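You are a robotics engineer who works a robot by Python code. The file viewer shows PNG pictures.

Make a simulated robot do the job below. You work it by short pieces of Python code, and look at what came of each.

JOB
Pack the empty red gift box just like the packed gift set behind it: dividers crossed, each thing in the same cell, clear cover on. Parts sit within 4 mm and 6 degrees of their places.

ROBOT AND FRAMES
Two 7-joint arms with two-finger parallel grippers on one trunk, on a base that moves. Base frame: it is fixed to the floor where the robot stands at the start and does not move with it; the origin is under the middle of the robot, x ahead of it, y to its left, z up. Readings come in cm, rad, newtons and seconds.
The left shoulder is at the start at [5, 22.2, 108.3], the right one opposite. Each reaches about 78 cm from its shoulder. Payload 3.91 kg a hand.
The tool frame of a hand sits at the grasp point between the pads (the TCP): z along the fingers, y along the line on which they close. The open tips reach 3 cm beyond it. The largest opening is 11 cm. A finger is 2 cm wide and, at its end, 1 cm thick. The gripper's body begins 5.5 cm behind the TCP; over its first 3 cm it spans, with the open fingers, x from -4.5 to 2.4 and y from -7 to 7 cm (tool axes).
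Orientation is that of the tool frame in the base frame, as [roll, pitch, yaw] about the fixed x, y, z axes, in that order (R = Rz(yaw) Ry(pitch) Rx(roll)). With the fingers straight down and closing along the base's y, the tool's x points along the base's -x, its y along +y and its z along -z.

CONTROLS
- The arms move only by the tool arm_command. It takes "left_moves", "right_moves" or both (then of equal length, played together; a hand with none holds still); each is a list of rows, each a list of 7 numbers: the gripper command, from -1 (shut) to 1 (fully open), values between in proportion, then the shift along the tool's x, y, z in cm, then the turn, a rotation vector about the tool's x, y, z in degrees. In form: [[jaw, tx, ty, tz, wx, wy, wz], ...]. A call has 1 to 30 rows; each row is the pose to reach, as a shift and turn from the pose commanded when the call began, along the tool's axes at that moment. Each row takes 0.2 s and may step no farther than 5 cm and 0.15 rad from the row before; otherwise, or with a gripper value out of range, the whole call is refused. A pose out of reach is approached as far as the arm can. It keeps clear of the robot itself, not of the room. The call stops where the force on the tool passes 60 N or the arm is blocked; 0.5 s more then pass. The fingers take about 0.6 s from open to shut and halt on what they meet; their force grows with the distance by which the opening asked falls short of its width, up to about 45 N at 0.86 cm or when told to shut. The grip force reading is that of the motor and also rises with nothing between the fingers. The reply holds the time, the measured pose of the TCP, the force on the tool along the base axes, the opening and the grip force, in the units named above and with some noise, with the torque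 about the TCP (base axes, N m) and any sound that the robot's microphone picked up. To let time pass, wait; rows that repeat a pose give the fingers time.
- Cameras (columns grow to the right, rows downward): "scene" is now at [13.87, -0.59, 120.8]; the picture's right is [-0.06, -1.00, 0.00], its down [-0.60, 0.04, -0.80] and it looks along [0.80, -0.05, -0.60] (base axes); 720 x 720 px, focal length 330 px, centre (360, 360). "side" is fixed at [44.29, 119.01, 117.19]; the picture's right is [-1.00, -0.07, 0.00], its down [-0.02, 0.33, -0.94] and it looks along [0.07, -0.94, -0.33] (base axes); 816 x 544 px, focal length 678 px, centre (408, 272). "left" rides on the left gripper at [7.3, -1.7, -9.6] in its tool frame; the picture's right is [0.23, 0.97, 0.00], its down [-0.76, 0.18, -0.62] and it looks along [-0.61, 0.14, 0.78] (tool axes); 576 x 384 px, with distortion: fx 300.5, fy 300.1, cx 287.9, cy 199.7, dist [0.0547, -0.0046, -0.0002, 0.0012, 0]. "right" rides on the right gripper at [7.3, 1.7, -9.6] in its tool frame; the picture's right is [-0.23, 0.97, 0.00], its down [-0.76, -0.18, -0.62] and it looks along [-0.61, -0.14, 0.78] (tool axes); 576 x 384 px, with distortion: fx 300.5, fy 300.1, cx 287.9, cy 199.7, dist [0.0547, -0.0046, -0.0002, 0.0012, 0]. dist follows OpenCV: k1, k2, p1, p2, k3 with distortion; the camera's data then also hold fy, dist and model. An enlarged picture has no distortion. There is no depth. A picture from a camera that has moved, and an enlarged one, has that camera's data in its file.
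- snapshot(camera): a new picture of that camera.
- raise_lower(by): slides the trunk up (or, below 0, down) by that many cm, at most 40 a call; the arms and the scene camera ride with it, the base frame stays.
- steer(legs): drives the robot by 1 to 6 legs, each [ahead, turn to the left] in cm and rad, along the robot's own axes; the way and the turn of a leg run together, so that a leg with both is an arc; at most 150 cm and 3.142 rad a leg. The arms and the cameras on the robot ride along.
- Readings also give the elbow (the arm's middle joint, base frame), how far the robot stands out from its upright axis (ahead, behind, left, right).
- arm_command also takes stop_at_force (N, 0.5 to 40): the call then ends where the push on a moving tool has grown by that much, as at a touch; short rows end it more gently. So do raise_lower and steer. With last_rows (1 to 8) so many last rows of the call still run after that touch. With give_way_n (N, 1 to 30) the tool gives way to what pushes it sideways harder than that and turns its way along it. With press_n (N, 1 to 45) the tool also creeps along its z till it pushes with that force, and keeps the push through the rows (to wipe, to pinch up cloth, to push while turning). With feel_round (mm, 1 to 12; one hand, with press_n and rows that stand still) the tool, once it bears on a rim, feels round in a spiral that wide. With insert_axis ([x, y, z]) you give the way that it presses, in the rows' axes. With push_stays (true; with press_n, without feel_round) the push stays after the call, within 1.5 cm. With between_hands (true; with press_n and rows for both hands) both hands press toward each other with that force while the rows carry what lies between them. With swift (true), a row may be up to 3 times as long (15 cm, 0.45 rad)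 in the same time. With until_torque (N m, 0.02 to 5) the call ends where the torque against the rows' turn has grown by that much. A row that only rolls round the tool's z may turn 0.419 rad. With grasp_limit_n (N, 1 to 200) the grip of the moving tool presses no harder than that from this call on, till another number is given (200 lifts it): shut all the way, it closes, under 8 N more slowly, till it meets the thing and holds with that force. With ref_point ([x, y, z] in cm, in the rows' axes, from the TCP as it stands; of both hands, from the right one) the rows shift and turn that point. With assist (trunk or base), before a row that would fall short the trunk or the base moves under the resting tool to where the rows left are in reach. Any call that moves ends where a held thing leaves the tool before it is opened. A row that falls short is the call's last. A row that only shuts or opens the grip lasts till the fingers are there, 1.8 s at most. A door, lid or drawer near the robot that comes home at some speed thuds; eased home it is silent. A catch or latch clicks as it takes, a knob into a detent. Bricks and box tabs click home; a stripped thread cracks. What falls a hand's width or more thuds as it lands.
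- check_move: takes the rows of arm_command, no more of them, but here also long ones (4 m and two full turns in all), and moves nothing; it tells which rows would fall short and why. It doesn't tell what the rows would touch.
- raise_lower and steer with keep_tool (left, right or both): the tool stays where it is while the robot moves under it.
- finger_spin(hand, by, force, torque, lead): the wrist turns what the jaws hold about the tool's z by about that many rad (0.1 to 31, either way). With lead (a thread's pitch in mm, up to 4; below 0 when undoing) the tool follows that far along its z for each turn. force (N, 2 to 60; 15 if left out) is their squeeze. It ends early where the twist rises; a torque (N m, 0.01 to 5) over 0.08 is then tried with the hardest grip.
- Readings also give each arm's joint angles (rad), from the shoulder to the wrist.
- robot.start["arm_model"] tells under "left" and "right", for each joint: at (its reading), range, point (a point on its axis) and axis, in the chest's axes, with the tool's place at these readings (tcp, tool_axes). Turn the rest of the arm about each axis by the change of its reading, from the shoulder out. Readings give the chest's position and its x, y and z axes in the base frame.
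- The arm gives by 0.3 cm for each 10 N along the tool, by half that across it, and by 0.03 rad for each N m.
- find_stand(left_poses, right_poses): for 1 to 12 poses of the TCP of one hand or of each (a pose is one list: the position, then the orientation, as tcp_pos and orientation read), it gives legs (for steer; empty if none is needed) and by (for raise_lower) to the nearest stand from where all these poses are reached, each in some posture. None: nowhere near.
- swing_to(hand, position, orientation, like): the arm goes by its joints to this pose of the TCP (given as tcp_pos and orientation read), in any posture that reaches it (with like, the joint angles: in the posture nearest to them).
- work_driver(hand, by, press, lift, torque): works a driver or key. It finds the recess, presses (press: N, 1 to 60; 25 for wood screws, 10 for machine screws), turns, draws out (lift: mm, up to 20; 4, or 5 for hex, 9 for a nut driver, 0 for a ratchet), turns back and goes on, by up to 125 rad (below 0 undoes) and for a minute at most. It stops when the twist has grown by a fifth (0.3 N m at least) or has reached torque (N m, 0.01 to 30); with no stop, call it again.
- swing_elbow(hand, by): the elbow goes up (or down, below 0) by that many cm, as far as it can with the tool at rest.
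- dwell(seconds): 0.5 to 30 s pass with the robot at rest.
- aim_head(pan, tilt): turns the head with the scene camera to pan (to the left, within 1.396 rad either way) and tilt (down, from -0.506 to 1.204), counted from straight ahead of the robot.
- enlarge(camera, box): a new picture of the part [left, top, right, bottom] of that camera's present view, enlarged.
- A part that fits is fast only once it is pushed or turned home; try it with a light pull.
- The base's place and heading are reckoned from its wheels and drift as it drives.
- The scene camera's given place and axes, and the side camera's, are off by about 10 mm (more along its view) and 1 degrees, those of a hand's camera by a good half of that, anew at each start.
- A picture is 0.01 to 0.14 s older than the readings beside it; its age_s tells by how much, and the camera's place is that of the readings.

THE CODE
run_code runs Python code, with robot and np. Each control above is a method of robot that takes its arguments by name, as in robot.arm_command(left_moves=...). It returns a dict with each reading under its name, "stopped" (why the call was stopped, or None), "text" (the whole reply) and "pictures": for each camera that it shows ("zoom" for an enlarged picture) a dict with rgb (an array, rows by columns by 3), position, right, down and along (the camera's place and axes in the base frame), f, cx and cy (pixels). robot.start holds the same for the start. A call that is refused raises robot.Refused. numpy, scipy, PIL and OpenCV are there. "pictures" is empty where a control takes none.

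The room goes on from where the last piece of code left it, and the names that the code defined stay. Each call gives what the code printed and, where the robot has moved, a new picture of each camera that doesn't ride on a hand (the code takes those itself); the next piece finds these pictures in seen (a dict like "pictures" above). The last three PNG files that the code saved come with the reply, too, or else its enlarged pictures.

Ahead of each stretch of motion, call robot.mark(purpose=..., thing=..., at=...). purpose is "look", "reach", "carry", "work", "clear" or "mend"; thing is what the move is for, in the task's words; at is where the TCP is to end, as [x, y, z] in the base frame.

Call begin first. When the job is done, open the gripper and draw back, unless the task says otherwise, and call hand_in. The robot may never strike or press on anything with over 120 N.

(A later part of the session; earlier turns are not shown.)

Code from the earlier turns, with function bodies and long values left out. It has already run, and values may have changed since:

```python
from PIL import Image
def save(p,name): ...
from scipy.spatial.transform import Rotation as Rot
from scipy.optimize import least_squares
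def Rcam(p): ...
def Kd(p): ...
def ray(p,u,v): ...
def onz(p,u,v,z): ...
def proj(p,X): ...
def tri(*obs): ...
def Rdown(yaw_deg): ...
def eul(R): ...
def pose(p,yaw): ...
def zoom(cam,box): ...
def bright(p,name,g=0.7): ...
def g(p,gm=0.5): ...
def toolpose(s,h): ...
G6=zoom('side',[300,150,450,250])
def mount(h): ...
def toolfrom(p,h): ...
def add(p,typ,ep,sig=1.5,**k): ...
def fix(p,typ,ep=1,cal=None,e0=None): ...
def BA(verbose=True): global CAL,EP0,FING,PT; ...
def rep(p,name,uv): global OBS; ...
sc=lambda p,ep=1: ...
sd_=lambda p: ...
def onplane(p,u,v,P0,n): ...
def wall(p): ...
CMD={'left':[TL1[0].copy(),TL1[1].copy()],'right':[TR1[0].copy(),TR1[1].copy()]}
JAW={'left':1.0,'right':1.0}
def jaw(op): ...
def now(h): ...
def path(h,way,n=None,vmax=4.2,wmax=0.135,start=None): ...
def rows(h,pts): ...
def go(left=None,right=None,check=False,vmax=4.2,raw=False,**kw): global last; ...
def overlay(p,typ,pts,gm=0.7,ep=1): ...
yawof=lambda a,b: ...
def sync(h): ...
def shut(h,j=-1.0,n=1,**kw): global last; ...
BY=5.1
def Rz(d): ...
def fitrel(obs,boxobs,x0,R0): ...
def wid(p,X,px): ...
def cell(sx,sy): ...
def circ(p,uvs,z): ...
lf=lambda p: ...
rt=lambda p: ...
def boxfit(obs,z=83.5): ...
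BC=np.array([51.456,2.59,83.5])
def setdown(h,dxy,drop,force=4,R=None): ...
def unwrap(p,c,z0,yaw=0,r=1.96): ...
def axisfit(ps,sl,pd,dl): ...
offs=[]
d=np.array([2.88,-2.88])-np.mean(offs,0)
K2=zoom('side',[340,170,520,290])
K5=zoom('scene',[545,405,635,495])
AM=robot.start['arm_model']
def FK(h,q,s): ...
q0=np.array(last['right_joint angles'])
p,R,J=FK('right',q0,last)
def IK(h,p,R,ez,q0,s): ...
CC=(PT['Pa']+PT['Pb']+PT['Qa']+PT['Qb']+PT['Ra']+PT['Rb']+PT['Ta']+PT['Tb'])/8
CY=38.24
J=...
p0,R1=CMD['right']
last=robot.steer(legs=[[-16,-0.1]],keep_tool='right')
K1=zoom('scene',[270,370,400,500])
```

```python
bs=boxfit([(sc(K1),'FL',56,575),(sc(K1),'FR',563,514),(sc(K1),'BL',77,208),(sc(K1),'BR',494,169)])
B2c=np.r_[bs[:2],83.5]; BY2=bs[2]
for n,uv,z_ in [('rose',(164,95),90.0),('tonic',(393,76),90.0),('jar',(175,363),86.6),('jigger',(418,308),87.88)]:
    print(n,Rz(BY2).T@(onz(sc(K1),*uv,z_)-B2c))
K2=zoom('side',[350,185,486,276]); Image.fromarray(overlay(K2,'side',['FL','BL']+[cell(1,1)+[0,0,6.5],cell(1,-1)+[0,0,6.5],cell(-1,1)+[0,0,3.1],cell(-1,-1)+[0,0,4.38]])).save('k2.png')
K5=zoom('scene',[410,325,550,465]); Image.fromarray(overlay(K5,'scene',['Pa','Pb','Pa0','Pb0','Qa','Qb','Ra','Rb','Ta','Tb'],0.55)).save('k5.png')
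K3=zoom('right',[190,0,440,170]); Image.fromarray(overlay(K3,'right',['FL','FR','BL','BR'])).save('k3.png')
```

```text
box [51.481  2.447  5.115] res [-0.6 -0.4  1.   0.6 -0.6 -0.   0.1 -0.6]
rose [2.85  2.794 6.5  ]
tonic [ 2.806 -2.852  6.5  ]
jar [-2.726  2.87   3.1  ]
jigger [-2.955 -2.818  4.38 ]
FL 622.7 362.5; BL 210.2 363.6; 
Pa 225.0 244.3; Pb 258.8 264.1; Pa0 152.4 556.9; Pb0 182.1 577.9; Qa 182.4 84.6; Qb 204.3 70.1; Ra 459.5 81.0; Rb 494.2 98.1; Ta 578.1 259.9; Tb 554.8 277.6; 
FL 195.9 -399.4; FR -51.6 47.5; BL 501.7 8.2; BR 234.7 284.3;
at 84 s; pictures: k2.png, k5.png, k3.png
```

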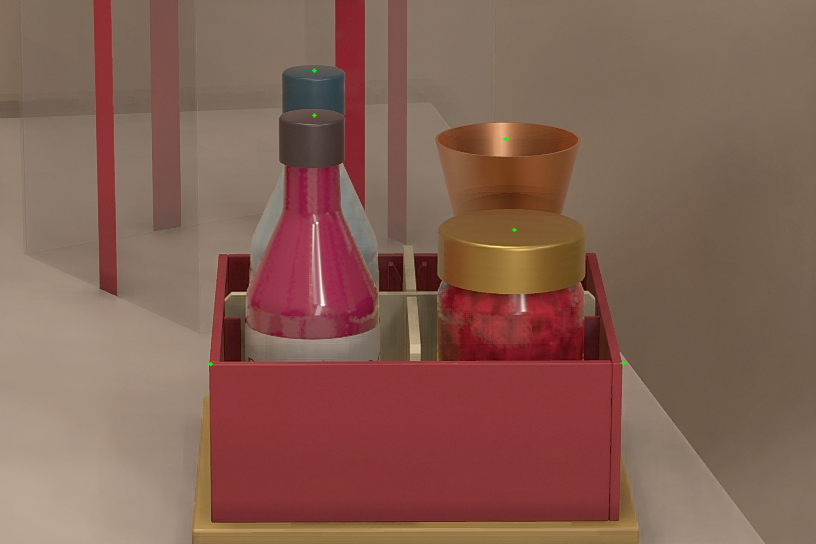

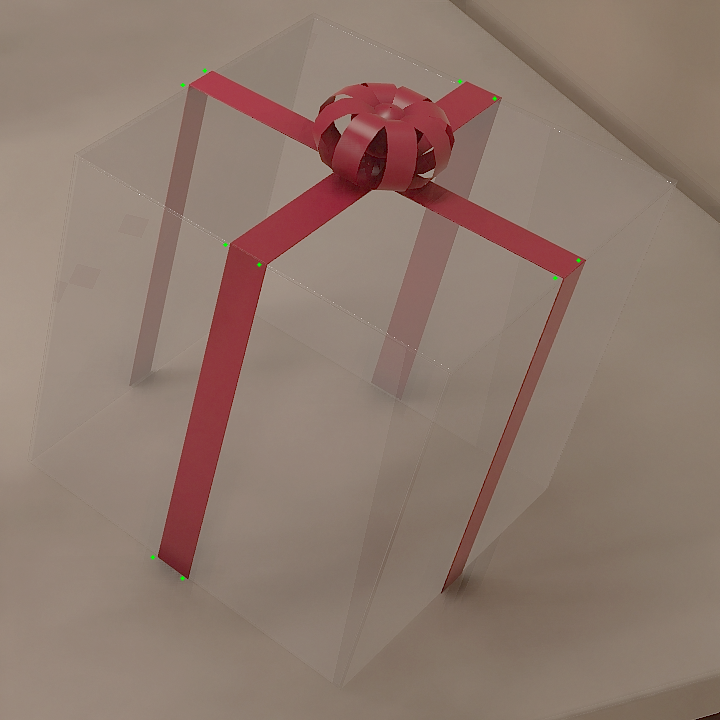

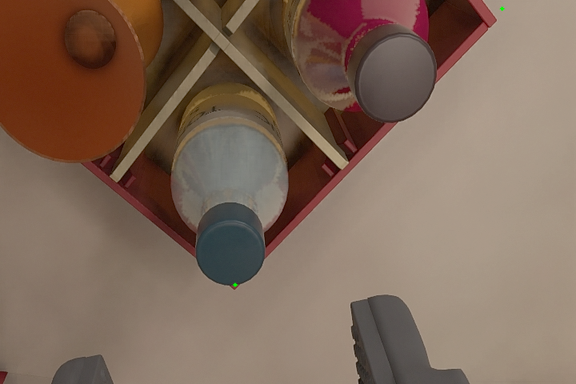

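```python
CC2=np.mean([onz(sc(K5),*uv,90.87) for uv in [(231,244),(266,264),(189,85),(211,70),(466,81),(501,98),(586,260),(563,278)]],0); print(CC2)
YG=CY-45
go(right=[(np.array([57.3,-12.,99.]),Rdown(-17),jaw(6.0)),(np.array([CC2[0],CC2[1],97.2]),Rdown(YG),jaw(6.2))])
N1=zoom('right',[120,0,470,240]); Image.fromarray(overlay(N1,'right',[CC2,CC2+[0,0,1.9]],0.6)).save('n1.png')
N2=zoom('side',[325,120,461,211]); Image.fromarray(overlay(N2,'side',[CC])).save('n2.png')
N5=zoom('scene',[425,280,545,400]); bright(N5,'n5.png',0.55)
```

```text
[ 58.583 -21.325  90.87 ]
rows 6 stopped: None t 85.9
right at [ 58.392 -21.293  97.403] err [-0.191  0.032  0.203] [ 0.17  -0.005  0.266] F [-0.1, 0.3, 0.6] Tq [-0.01, 0.01, -0.02] open 6.11 grip 0.0 elbow [35.35, -38.25, 112.61] wall 14.9 q [1.737, 0.656, -1.573, 1.354, -1.461, 1.695, -2.318]
chest [5.75, 0.29, 108.43]
at 86 s; pictures: scene, side, n1.png, n2.png, n5.png
```

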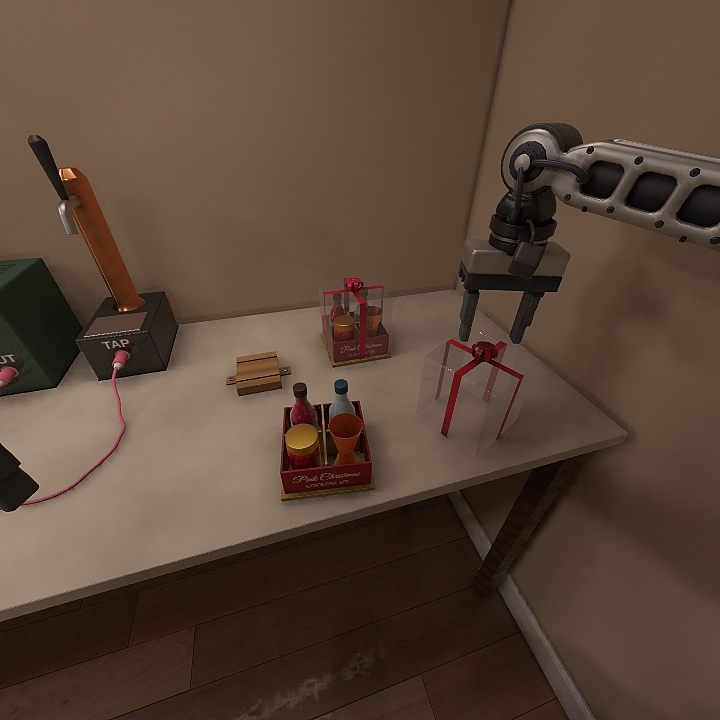

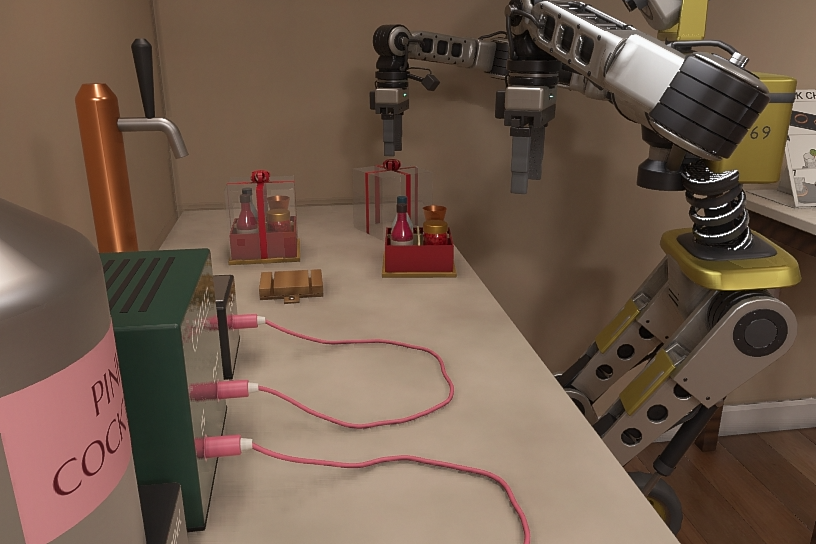

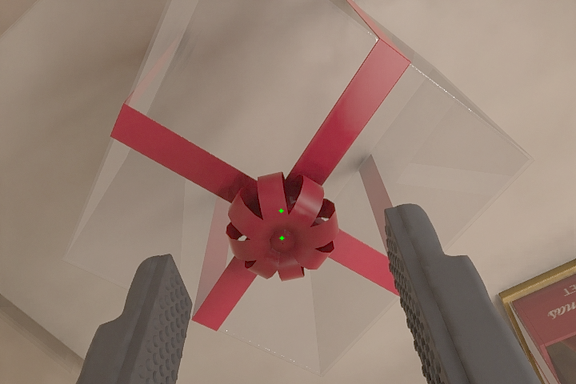

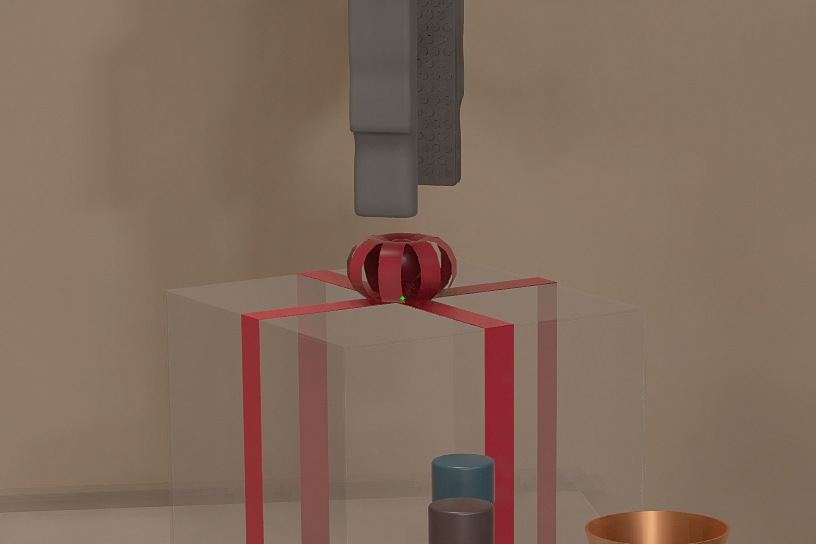

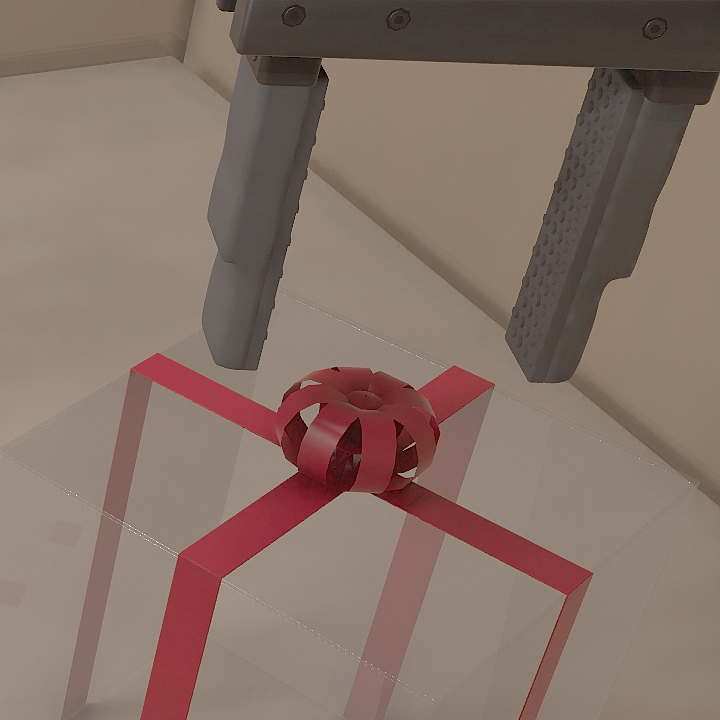

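```python
CMD['right'][0]=CMD['right'][0]+[-0.18,0.03,0.14]
p0,R0=CMD['right']
go(right=[(np.array([CC2[0],CC2[1],z_]),R0,jaw(j)) for z_,j in [(95.8,5.6),(94.6,5.2),(94.12,5.0)]],raw=True)
s_=shut('right',grasp_limit_n=25)
N1=zoom('right',[120,0,470,260]); Image.fromarray(overlay(N1,'right',[CC2,CC2+[0,0,1.9]],0.6)).save('n1.png')
N2=zoom('side',[325,140,461,231]); Image.fromarray(overlay(N2,'side',[CC,'Pa','Pb','Qa','Qb','Ra','Rb','Ta','Tb'])).save('n2.png')
N5=zoom('scene',[425,300,545,420]); bright(N5,'n5.png',0.55)
```

```text
rows 3 stopped: None t 87.3
right at [ 58.594 -21.366  93.958] err [ 0.011 -0.042 -0.162] [ 0.155 -0.042  0.176] F [0.1, 0.6, -0.6] Tq [0.01, 0.0, 0.02] open 4.95 grip 0.1 elbow [35.46, -38.66, 111.01] wall 14.5 q [1.679, 0.663, -1.59, 1.368, -1.497, 1.632, -2.316]
chest [5.75, 0.29, 108.43]
stopped None open 3.39 grip 21.2 F [0.4, 0.2, 0.7] Tq [0.0, 0.04, 0.05] [ 58.595 -21.366  93.949]

Pa 485.4 208.4; Pb 513.7 204.4; Qa 258.6 200.0; Qb 241.1 193.7; Ra 297.3 153.3; Rb 325.2 151.1; Ta 538.0 158.1; Tb 556.9 162.3;
at 88 s; pictures: scene, side, n1.png, n2.png, n5.png
```

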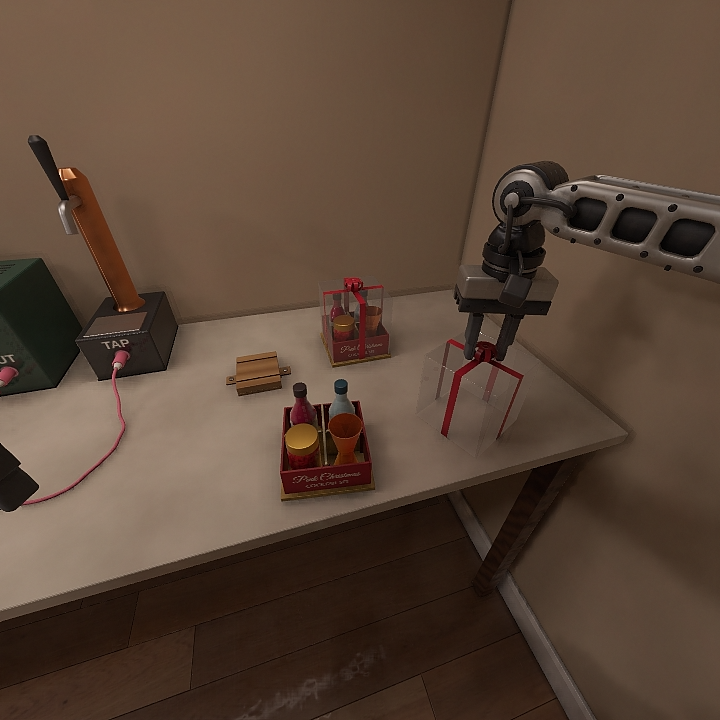

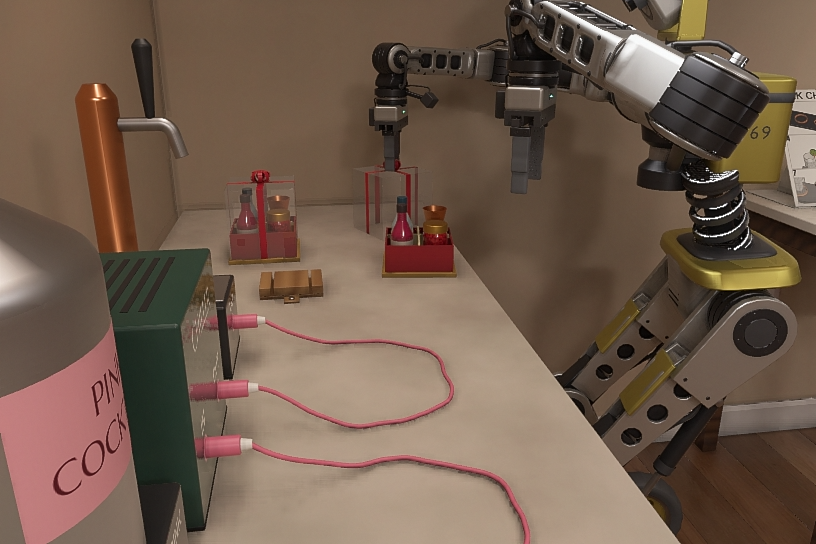

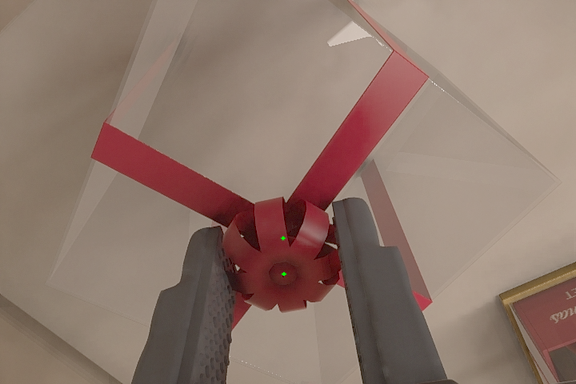

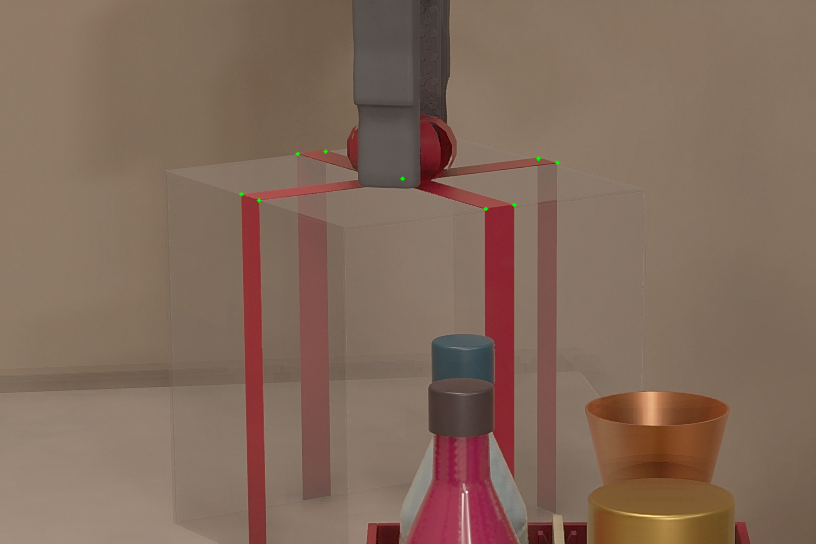

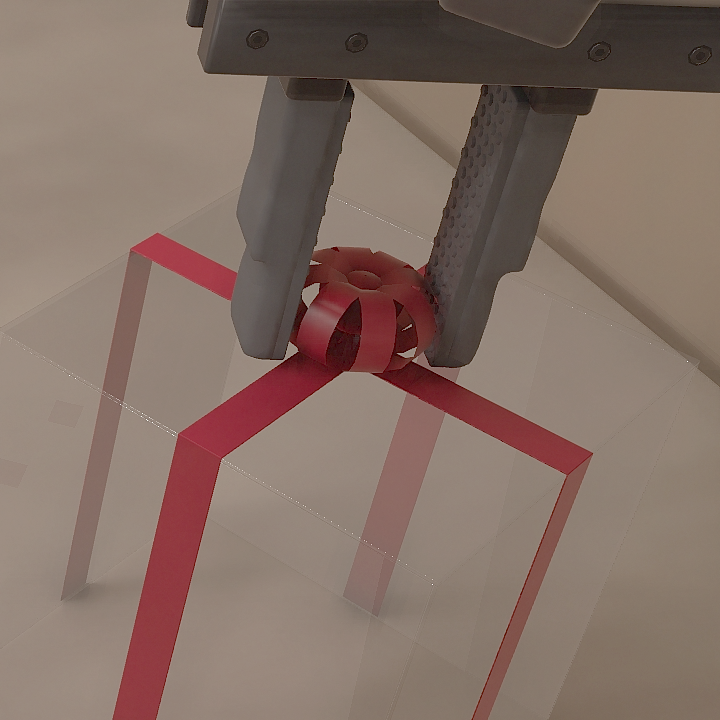

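```python
robot.mark(purpose='carry',thing='clear cover',at=[float(B2c[0]),float(B2c[1]),94.8])
p0,R0=CMD['right']; YP=YG-(CY-BY2)
w=[(p0+[0,0.1,4.],R0,-1),(p0+[-0.5,1.8,11.],Rdown(YG-4),-1),(np.array([56.3,-13.,108.2]),Rdown(YG-15),-1),(np.array([52.6,-1.5,108.3]),Rdown(YP+3),-1),(np.array([B2c[0],B2c[1],107.3]),Rdown(YP),-1),(np.array([B2c[0],B2c[1],105.0]),Rdown(YP),-1)]
P_=path('right',w,vmax=3.0); print(np.array([p for p,_,_ in P_]))
ck=robot.check_move(right_moves=rows('right',P_)); print(ck['text'])
if ck['text'].startswith('every row'):
    go(right=P_,raw=True)
    K1=zoom('scene',[240,290,420,470]); bright(K1,'k1.png',0.6)
    K2=zoom('side',[300,120,540,280]); bright(K2,'k2.png')
    K3=zoom('right',[120,0,470,260]); bright(K3,'k3.png',0.6)
```

```text
[[ 58.583 -21.308  95.6  ]
 [ 58.583 -21.253  97.409]
 [ 58.558 -21.102  99.564]
 [ 58.42  -20.638 102.123]
 [ 58.181 -19.859 104.494]
 [ 57.804 -18.505 106.151]
 [ 57.107 -15.9   107.554]
 [ 56.307 -13.023 108.2  ]
 [ 55.49  -10.38  108.243]
 [ 54.609  -7.708 108.273]
 [ 53.741  -5.104 108.291]
 [ 52.953  -2.656 108.299]
 [ 52.231  -0.228 108.213]
 [ 51.585   2.072 107.673]
 [ 51.481   2.447 106.721]
 [ 51.481   2.447 105.   ]]
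every row is in reach
rows 16 stopped: None t 91.9
right at [ 51.468   2.464 104.818] err [-0.013  0.016 -0.182] [ 0.175 -0.21   0.137] F [-0.3, 0.3, -1.1] Tq [0.02, 0.01, 0.02] open 3.38 grip 25.8 elbow [38.6, -23.1, 119.74] wall 28.9 q [1.965, 0.108, -1.618, 1.253, -1.197, 1.686, -1.285]
chest [5.68, 0.25, 108.34]
at 92 s; pictures: scene, side, k1.png, k2.png, k3.png
```

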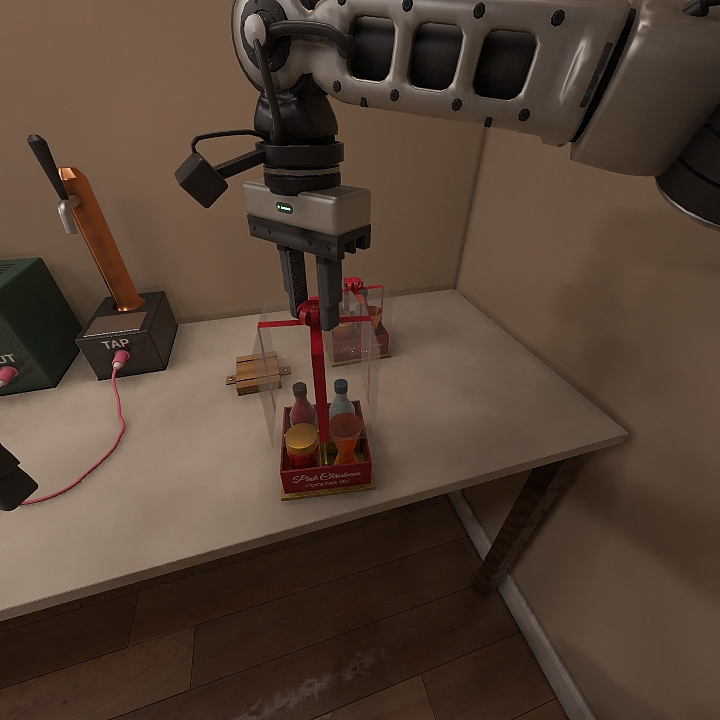

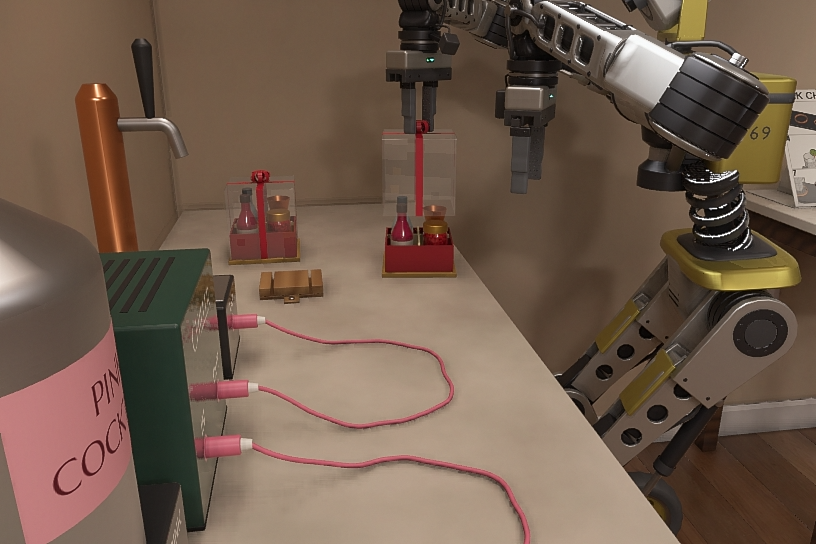

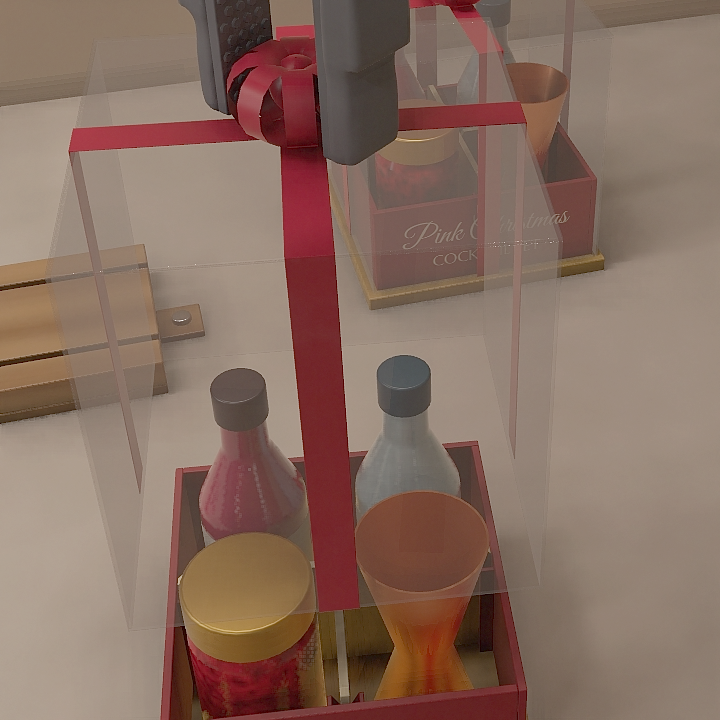

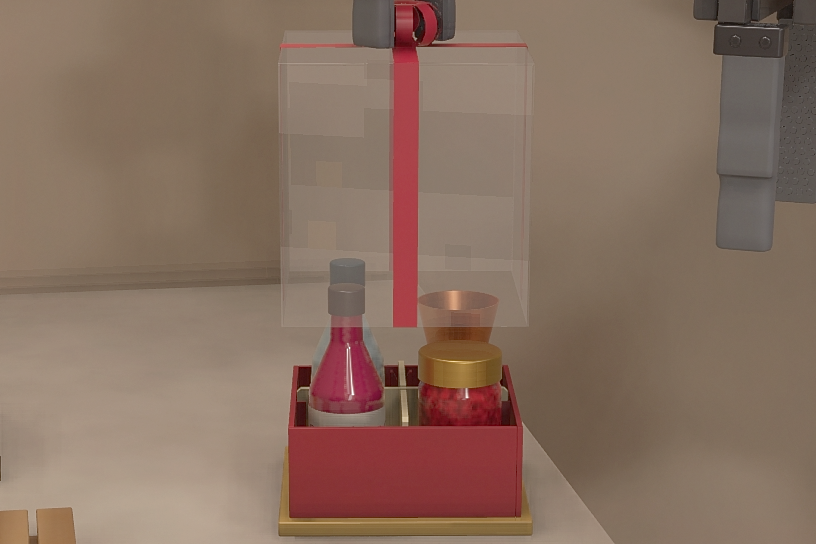

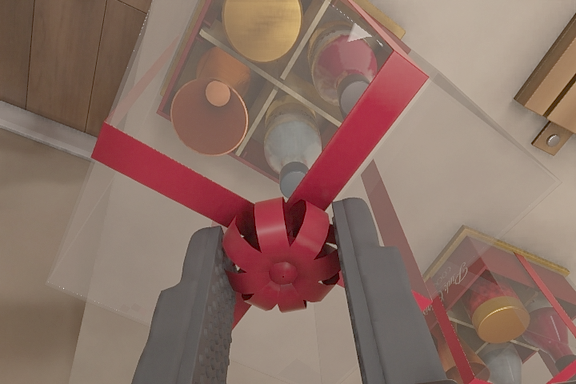

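```python
HW,RW,HC=6.125,0.575,12.87
def coverfit(obs,z0):
    # obs: (pic, box centre, box yaw, local pt,u,v); unknown: cover's bottom centre and turn in the box frame
    def res(x):
        R=Rot.from_rotvec(np.radians(x[3:6])).as_matrix(); out=[]
        for p,c,y,X,u,v in obs:
            X=np.array(X,float)*[x[6],x[6],x[7]]
            out.append(proj(p,c+Rz(y)@(x[:3]+R@X))[0]-[u,v])
        return np.concatenate(out+[(x[6:]-1)/0.004])
    s=least_squares(res,[0,0,z0,0,0,0,1,1]); sd=np.sqrt(np.diag(np.linalg.inv(s.jac.T@s.jac)))
    print('cover in box',s.x[:3],'turn',s.x[3:6],'scale',s.x[6:],'sd',sd[:6]); print(res(s.x).round(1)); return s.x
bs=boxfit([(sc(K1),'BL',176,468),(sc(K1),'BR',477,441),(sc(K1),'FR',527,691)])
bd=np.array([BC[0]+0.025,BC[1],5.12])
a=(sc(K1),np.r_[bs[:2],83.5],bs[2]); b=(sd_(K2),np.r_[bd[:2],83.5],bd[2])
print(proj(b[0],[b[1]+Rz(b[2])@[5.872,5.872,0],b[1]+Rz(b[2])@[-5.872,5.872,0]]))
obs=[a+((-HW,RW,HC),286,259),a+((-HW,-RW,HC),335,256),a+((-HW,RW,0),319,611),a+((-HW,-RW,0),359,608),a+((RW,HW,HC),73,128),a+((-RW,HW,HC),69,152),a+((RW,-HW,HC),521,102),a+((-RW,-HW,HC),527,124),a+((HW,RW,HC),276,27),
     b+((RW,HW,HC),393.5,63),b+((-RW,HW,HC),418.5,63),b+((RW,HW,0),393,327),b+((-RW,HW,0),416.5,327)]
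xf=coverfit(obs,5.3)
```

```text
box [51.468  2.438  4.867] res [-0.3  0.4  0.6 -0.3 -0.2 -0.1]
[[287.917 427.705]
 [522.837 426.8  ]]
cover in box [ 0.107 -0.053  5.215] turn [ 0.246 -0.065  0.184] scale [1.003 1.   ] sd [0.028 0.023 0.026 0.103 0.123 0.131]
[ 0.1  0.3  0.2 -0.3  0.5  1.  -0.3 -0.1  0.2  1.5 -0.2 -0.4 -1.   0.7 -0.1 -0.8  0.3  0.3 -0.2 -1.  -0.8 -1.1 -0.6 -0.5 -0.6 -0.6  0.8  0. ]
at 92 s; pictures: none, as the robot has not moved
```

```python
p0,R0=CMD['right']; d=Rz(BY2)@[-0.08,0.04,0]
go(right=[(p0+d+[0,0,-dz],R0,-1.) for dz in (1.0,2.4,3.7,4.4,4.7)],raw=True)
K1=zoom('scene',[255,370,395,510]); bright(K1,'k1.png',0.6)
K2=zoom('side',[350,195,486,286]); bright(K2,'k2.png')
K4=zoom('scene',[250,310,390,450]); K6=zoom('side',[350,135,486,226])
Image.fromarray(np.hstack([g(K4,.6),np.pad(g(K6,.7),((0,176),(0,0),(0,0)))[:,130:700]])).save('k4.png')
```

```text
rows 5 stopped: None t 93.2
right at [ 51.428   2.423 100.26 ] err [ 0.03  -0.057 -0.04 ] [ 0.114 -0.153  0.132] F [0.5, 0.1, -0.5] Tq [-0.01, -0.01, 0.01] open 3.38 grip 26.4 elbow [39.3, -23.5, 117.72] wall 28.4 q [1.892, 0.129, -1.658, 1.333, -1.253, 1.6, -1.248]
chest [5.68, 0.25, 108.34]
at 93 s; pictures: scene, side, k1.png, k2.png, k4.png
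```

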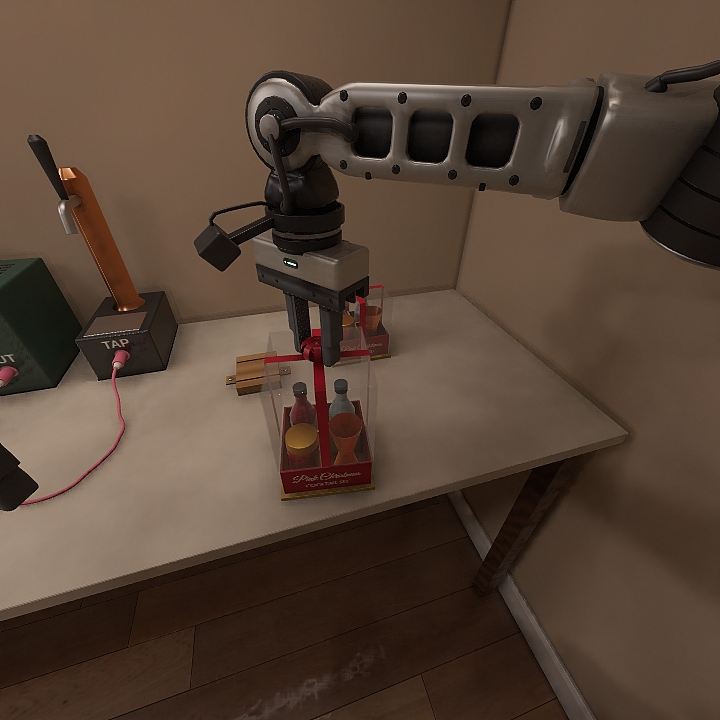

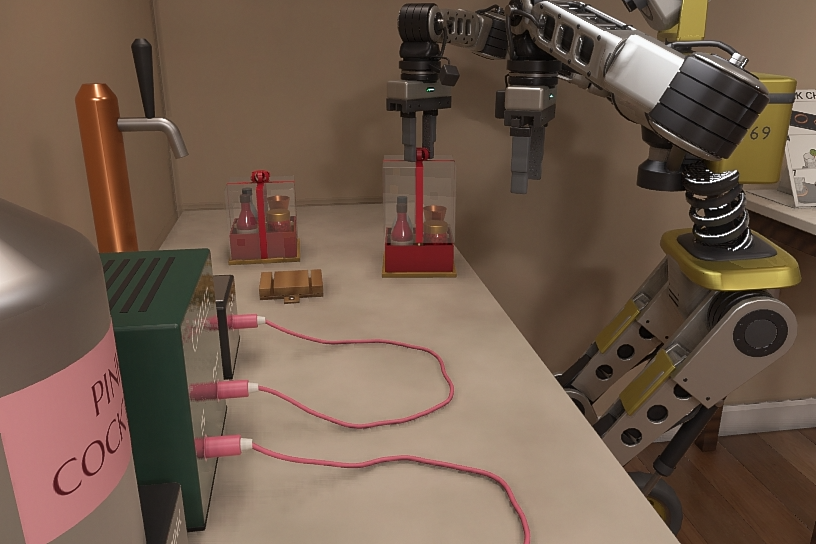

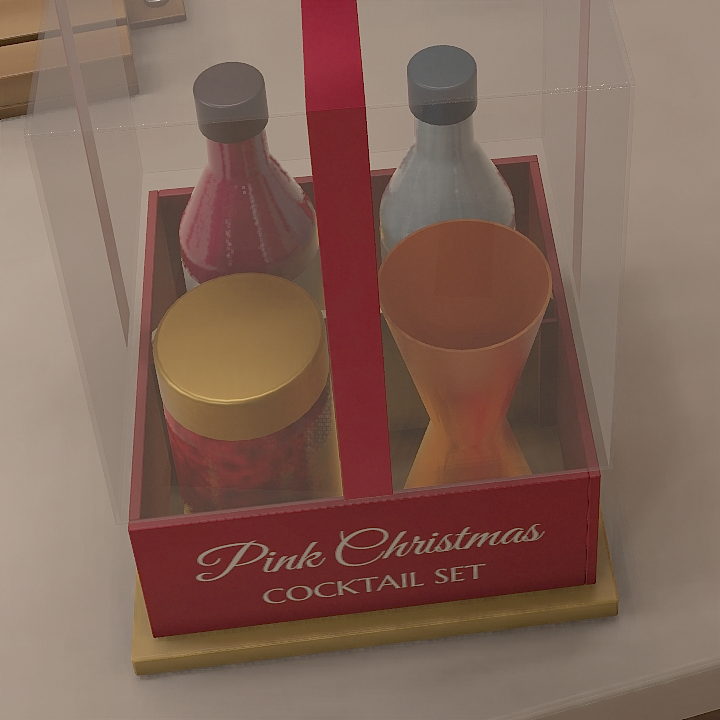

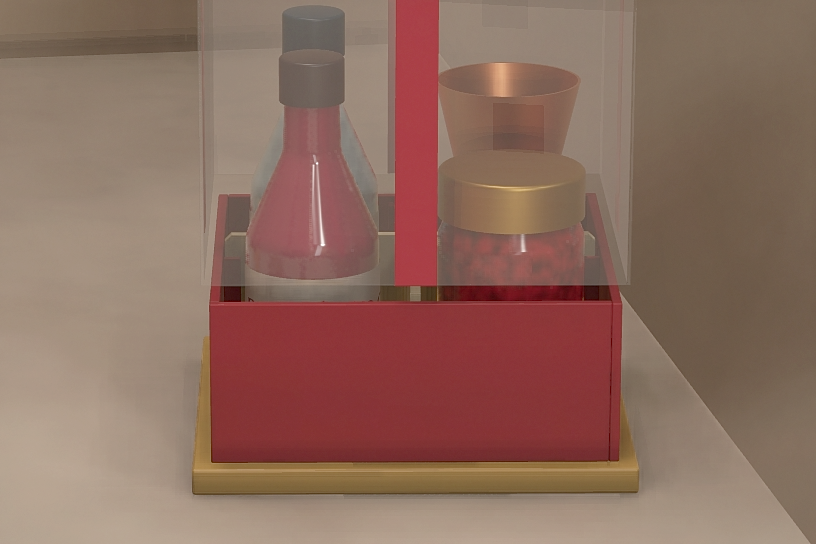

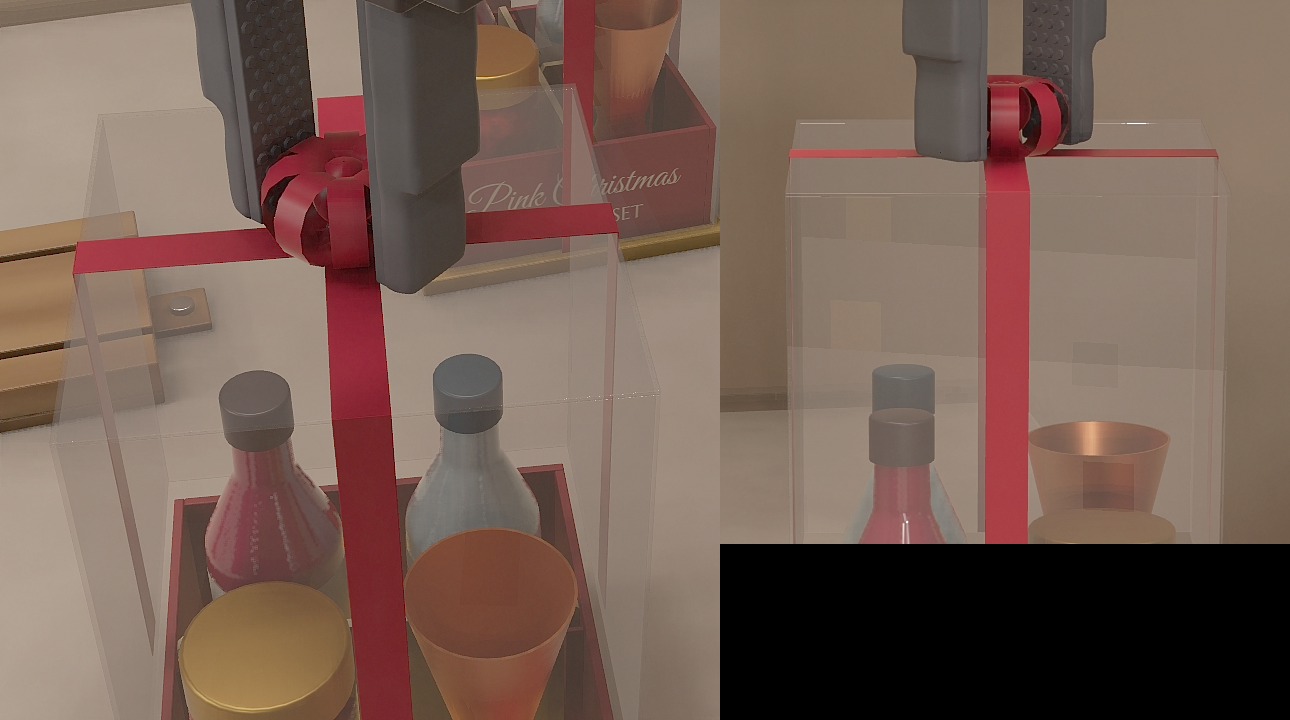

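```python
bs=boxfit([(sc(K1),'BL',149,191),(sc(K1),'BR',537,155),(sc(K1),'FR',601,475),(sc(K1),'FL',129,532)])
c_=np.r_[bs[:2],83.5]; cd_=np.r_[bd[:2],83.5]
a=(sc(K1),c_,bs[2]); a4=(sc(K4),c_,bs[2]); b=(sd_(K2),cd_,bd[2]); b6=(sd_(K6),cd_,bd[2])
obs=[a+((-HW,RW,0),344,500),a+((-HW,-RW,0),392,494),a4+((-HW,RW,HC),332,419),a4+((-HW,-RW,HC),391,415),a4+((RW,HW,HC),77,242),a4+((-RW,HW,HC),73,274),a4+((RW,-HW,HC),611,203),a4+((-RW,-HW,HC),619,232),a4+((HW,RW,HC),317,99),
     b+((RW,HW,0),395,286),b+((-RW,HW,0),437,286),b6+((RW,HW,HC),986-590,195),b6+((-RW,HW,HC),1030-590,195)]
xf=coverfit(obs,0.6)
assert np.abs(xf[:2]).max()<0.15 and abs(xf[5])<0.8
drop=83.5+xf[2]-78.72; print(drop)
p0,R0=CMD['right']; d=Rz(BY2)@[-xf[0],-xf[1],0]; R1=Rz(-0.7*xf[5])@R0
zs=[0.1,0.4,0.7,1.0]+list(np.arange(1.45,drop-0.5,0.45))+list(drop+np.array([-0.4,-0.2,0,0.15,0.3,0.45]))
go(right=[(p0+d+[0,0,-dz],R1,-1.) for dz in zs],raw=True,stop_at_force=6)
pC=p0+d
print(last['text'][-300:])
K1=zoom('scene',[255,370,395,510]); bright(K1,'k1.png',0.6)
K2=zoom('side',[350,195,486,286]); bright(K2,'k2.png')
```

```text
box [51.485  2.429  5.082] res [-0.3  0.2 -0.3 -0.4  0.6  0.8 -0.  -0.7]
cover in box [ 0.01  -0.005  0.577] turn [0.132 0.134 0.047] scale [1.003 0.998] sd [0.018 0.02  0.019 0.089 0.086 0.106]
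[ 1.4  0.4  0.4  0.9  1.   1.  -0.2 -0.1 -0.3  1.7 -0.8  0.2 -1.1  0.7 -0.9  0.2 -0.   0.8  0.2 -0.3 -1.1 -0.5 -0.8 -2.1 -2.6 -2.4  0.8 -0.6]
5.356558235349894
rows 18 stopped: stopped in row 18 (right hand): the force on the tool changed by as much as was asked; the commanded pose now lies on the row's line, as far along as the tool got t 97.5
right at [51.452  2.395 94.667] err [ 0.066 -0.089  0.173] [ 0.113 -0.105  0.191] F [0.0, -1.1, 1.7] Tq [-0.06, 0.04, -0.01] open 3.38 grip 26.3 elbow [39.78, -23.71, 115.05] wall 28.0 q [1.805, 0.14, -1.709, 1.386, -1.325, 1.511, -1.22]
chest [5.67, 0.25, 108.33]
est position: [5.67, 0.25, 108.33]
chest axes: [[1.0, 0.0034, 0.0], [-0.0034, 1.0, 0.0], [0.0, 0.0, 1.0]]
head pan, tilt: [-0.059, 0.648]
stopped in row 18 (right hand): the force on the tool changed by as much as was asked; the commanded pose now lies on the row's line, as far along as the tool got
at 97 s; pictures: scene, side, k1.png, k2.png
```

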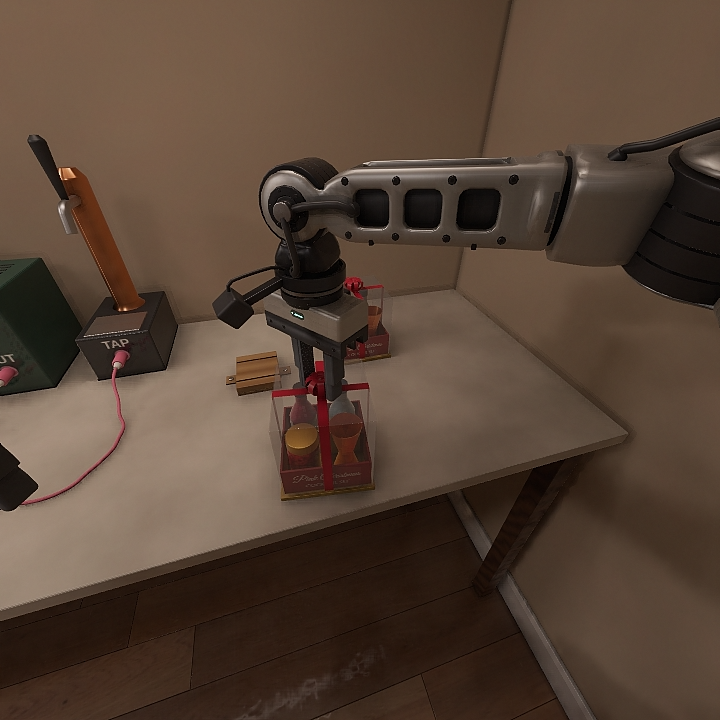

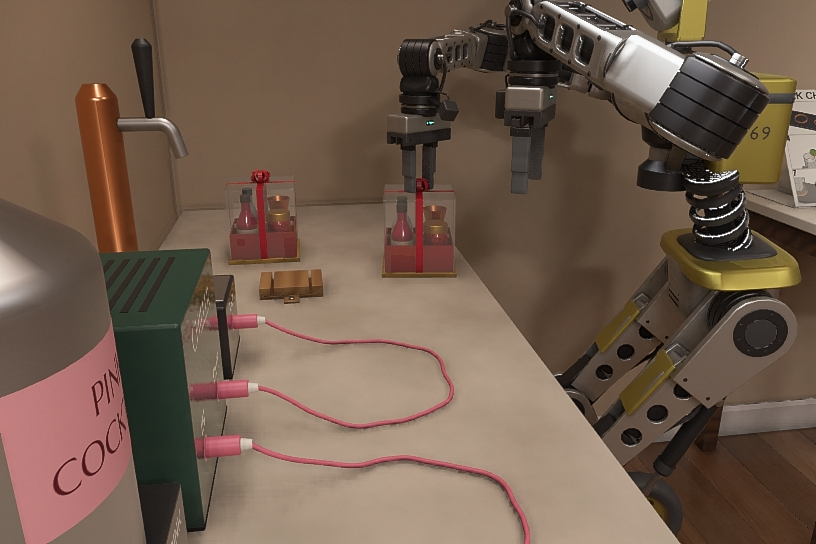

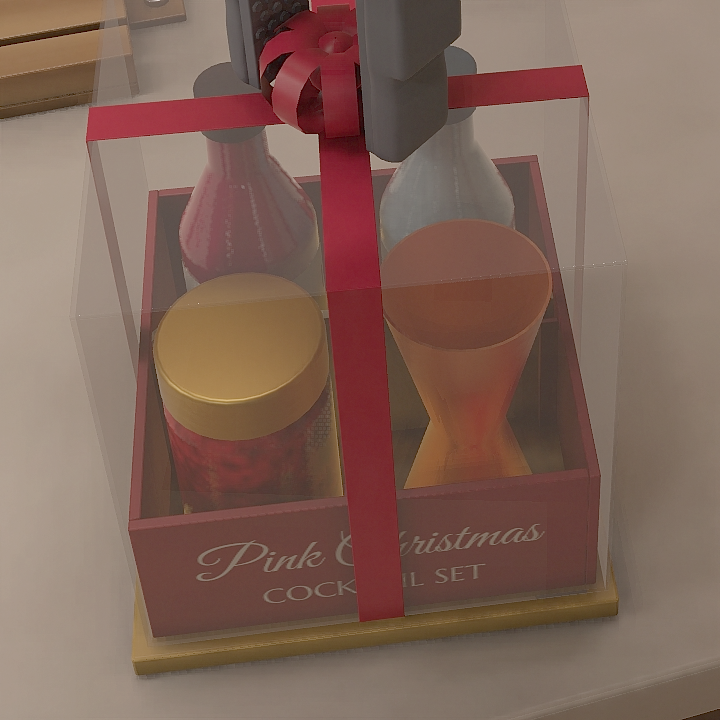

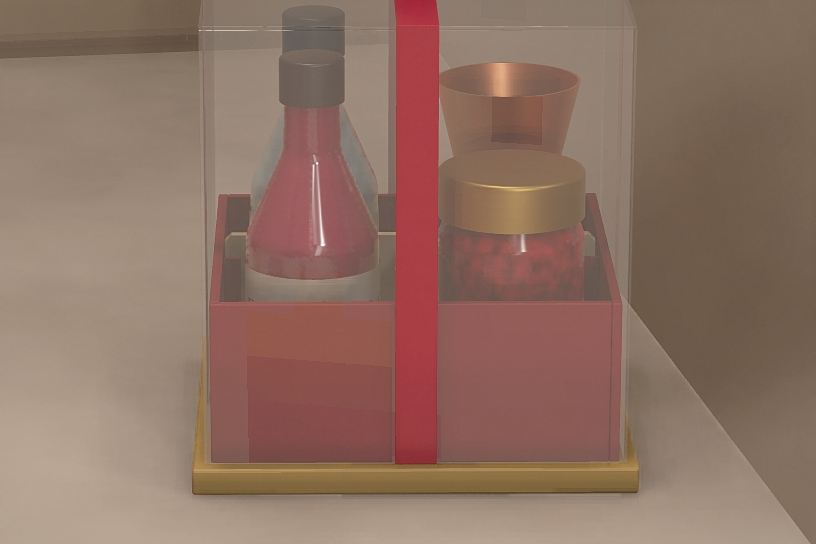

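```python
CMD['right']=[np.array([pC[0],pC[1],94.66]),R1]; p0=CMD['right'][0]
robot.mark(purpose='clear',thing='clear cover',at=[44.0,-12.0,107.0])
first=[(p0,R1,jaw(4.8)),(p0+[0,0,0.2],R1,jaw(5.6)),(p0+[0,0,1.8],R1,jaw(6.2)),(p0+[0,0,4.5],R1,jaw(7))]
JAW['right']=jaw(7)
rest=path('right',[(np.array([49.5,-2.,104.]),Rdown(-33),jaw(9)),(np.array([44.,-12.,107.]),Rdown(-15),1.0)],start=first[-1][:2])
go(right=first+rest,raw=True)
K1=zoom('scene',[250,360,400,510]); bright(K1,'k1.png',0.6)
K2=zoom('side',[215,150,475,300]); bright(K2,'k2.png')
K4=zoom('side',[345,170,505,285]); bright(K4,'k4.png')
```

```text
rows 9 stopped: None t 100.0
right at [ 44.014 -11.923 107.252] err [0.014 0.077 0.252] [-0.003 -0.276 -0.077] F [-0.2, -0.1, 0.2] Tq [-0.04, 0.01, -0.01] open 10.98 grip 0.0 elbow [33.39, -37.72, 118.99] wall 15.9 q [2.004, 0.639, -1.494, 1.831, -1.145, 1.792, -1.62]
chest [5.67, 0.26, 108.33]
at 100 s; pictures: scene, side, k1.png, k2.png, k4.png
```

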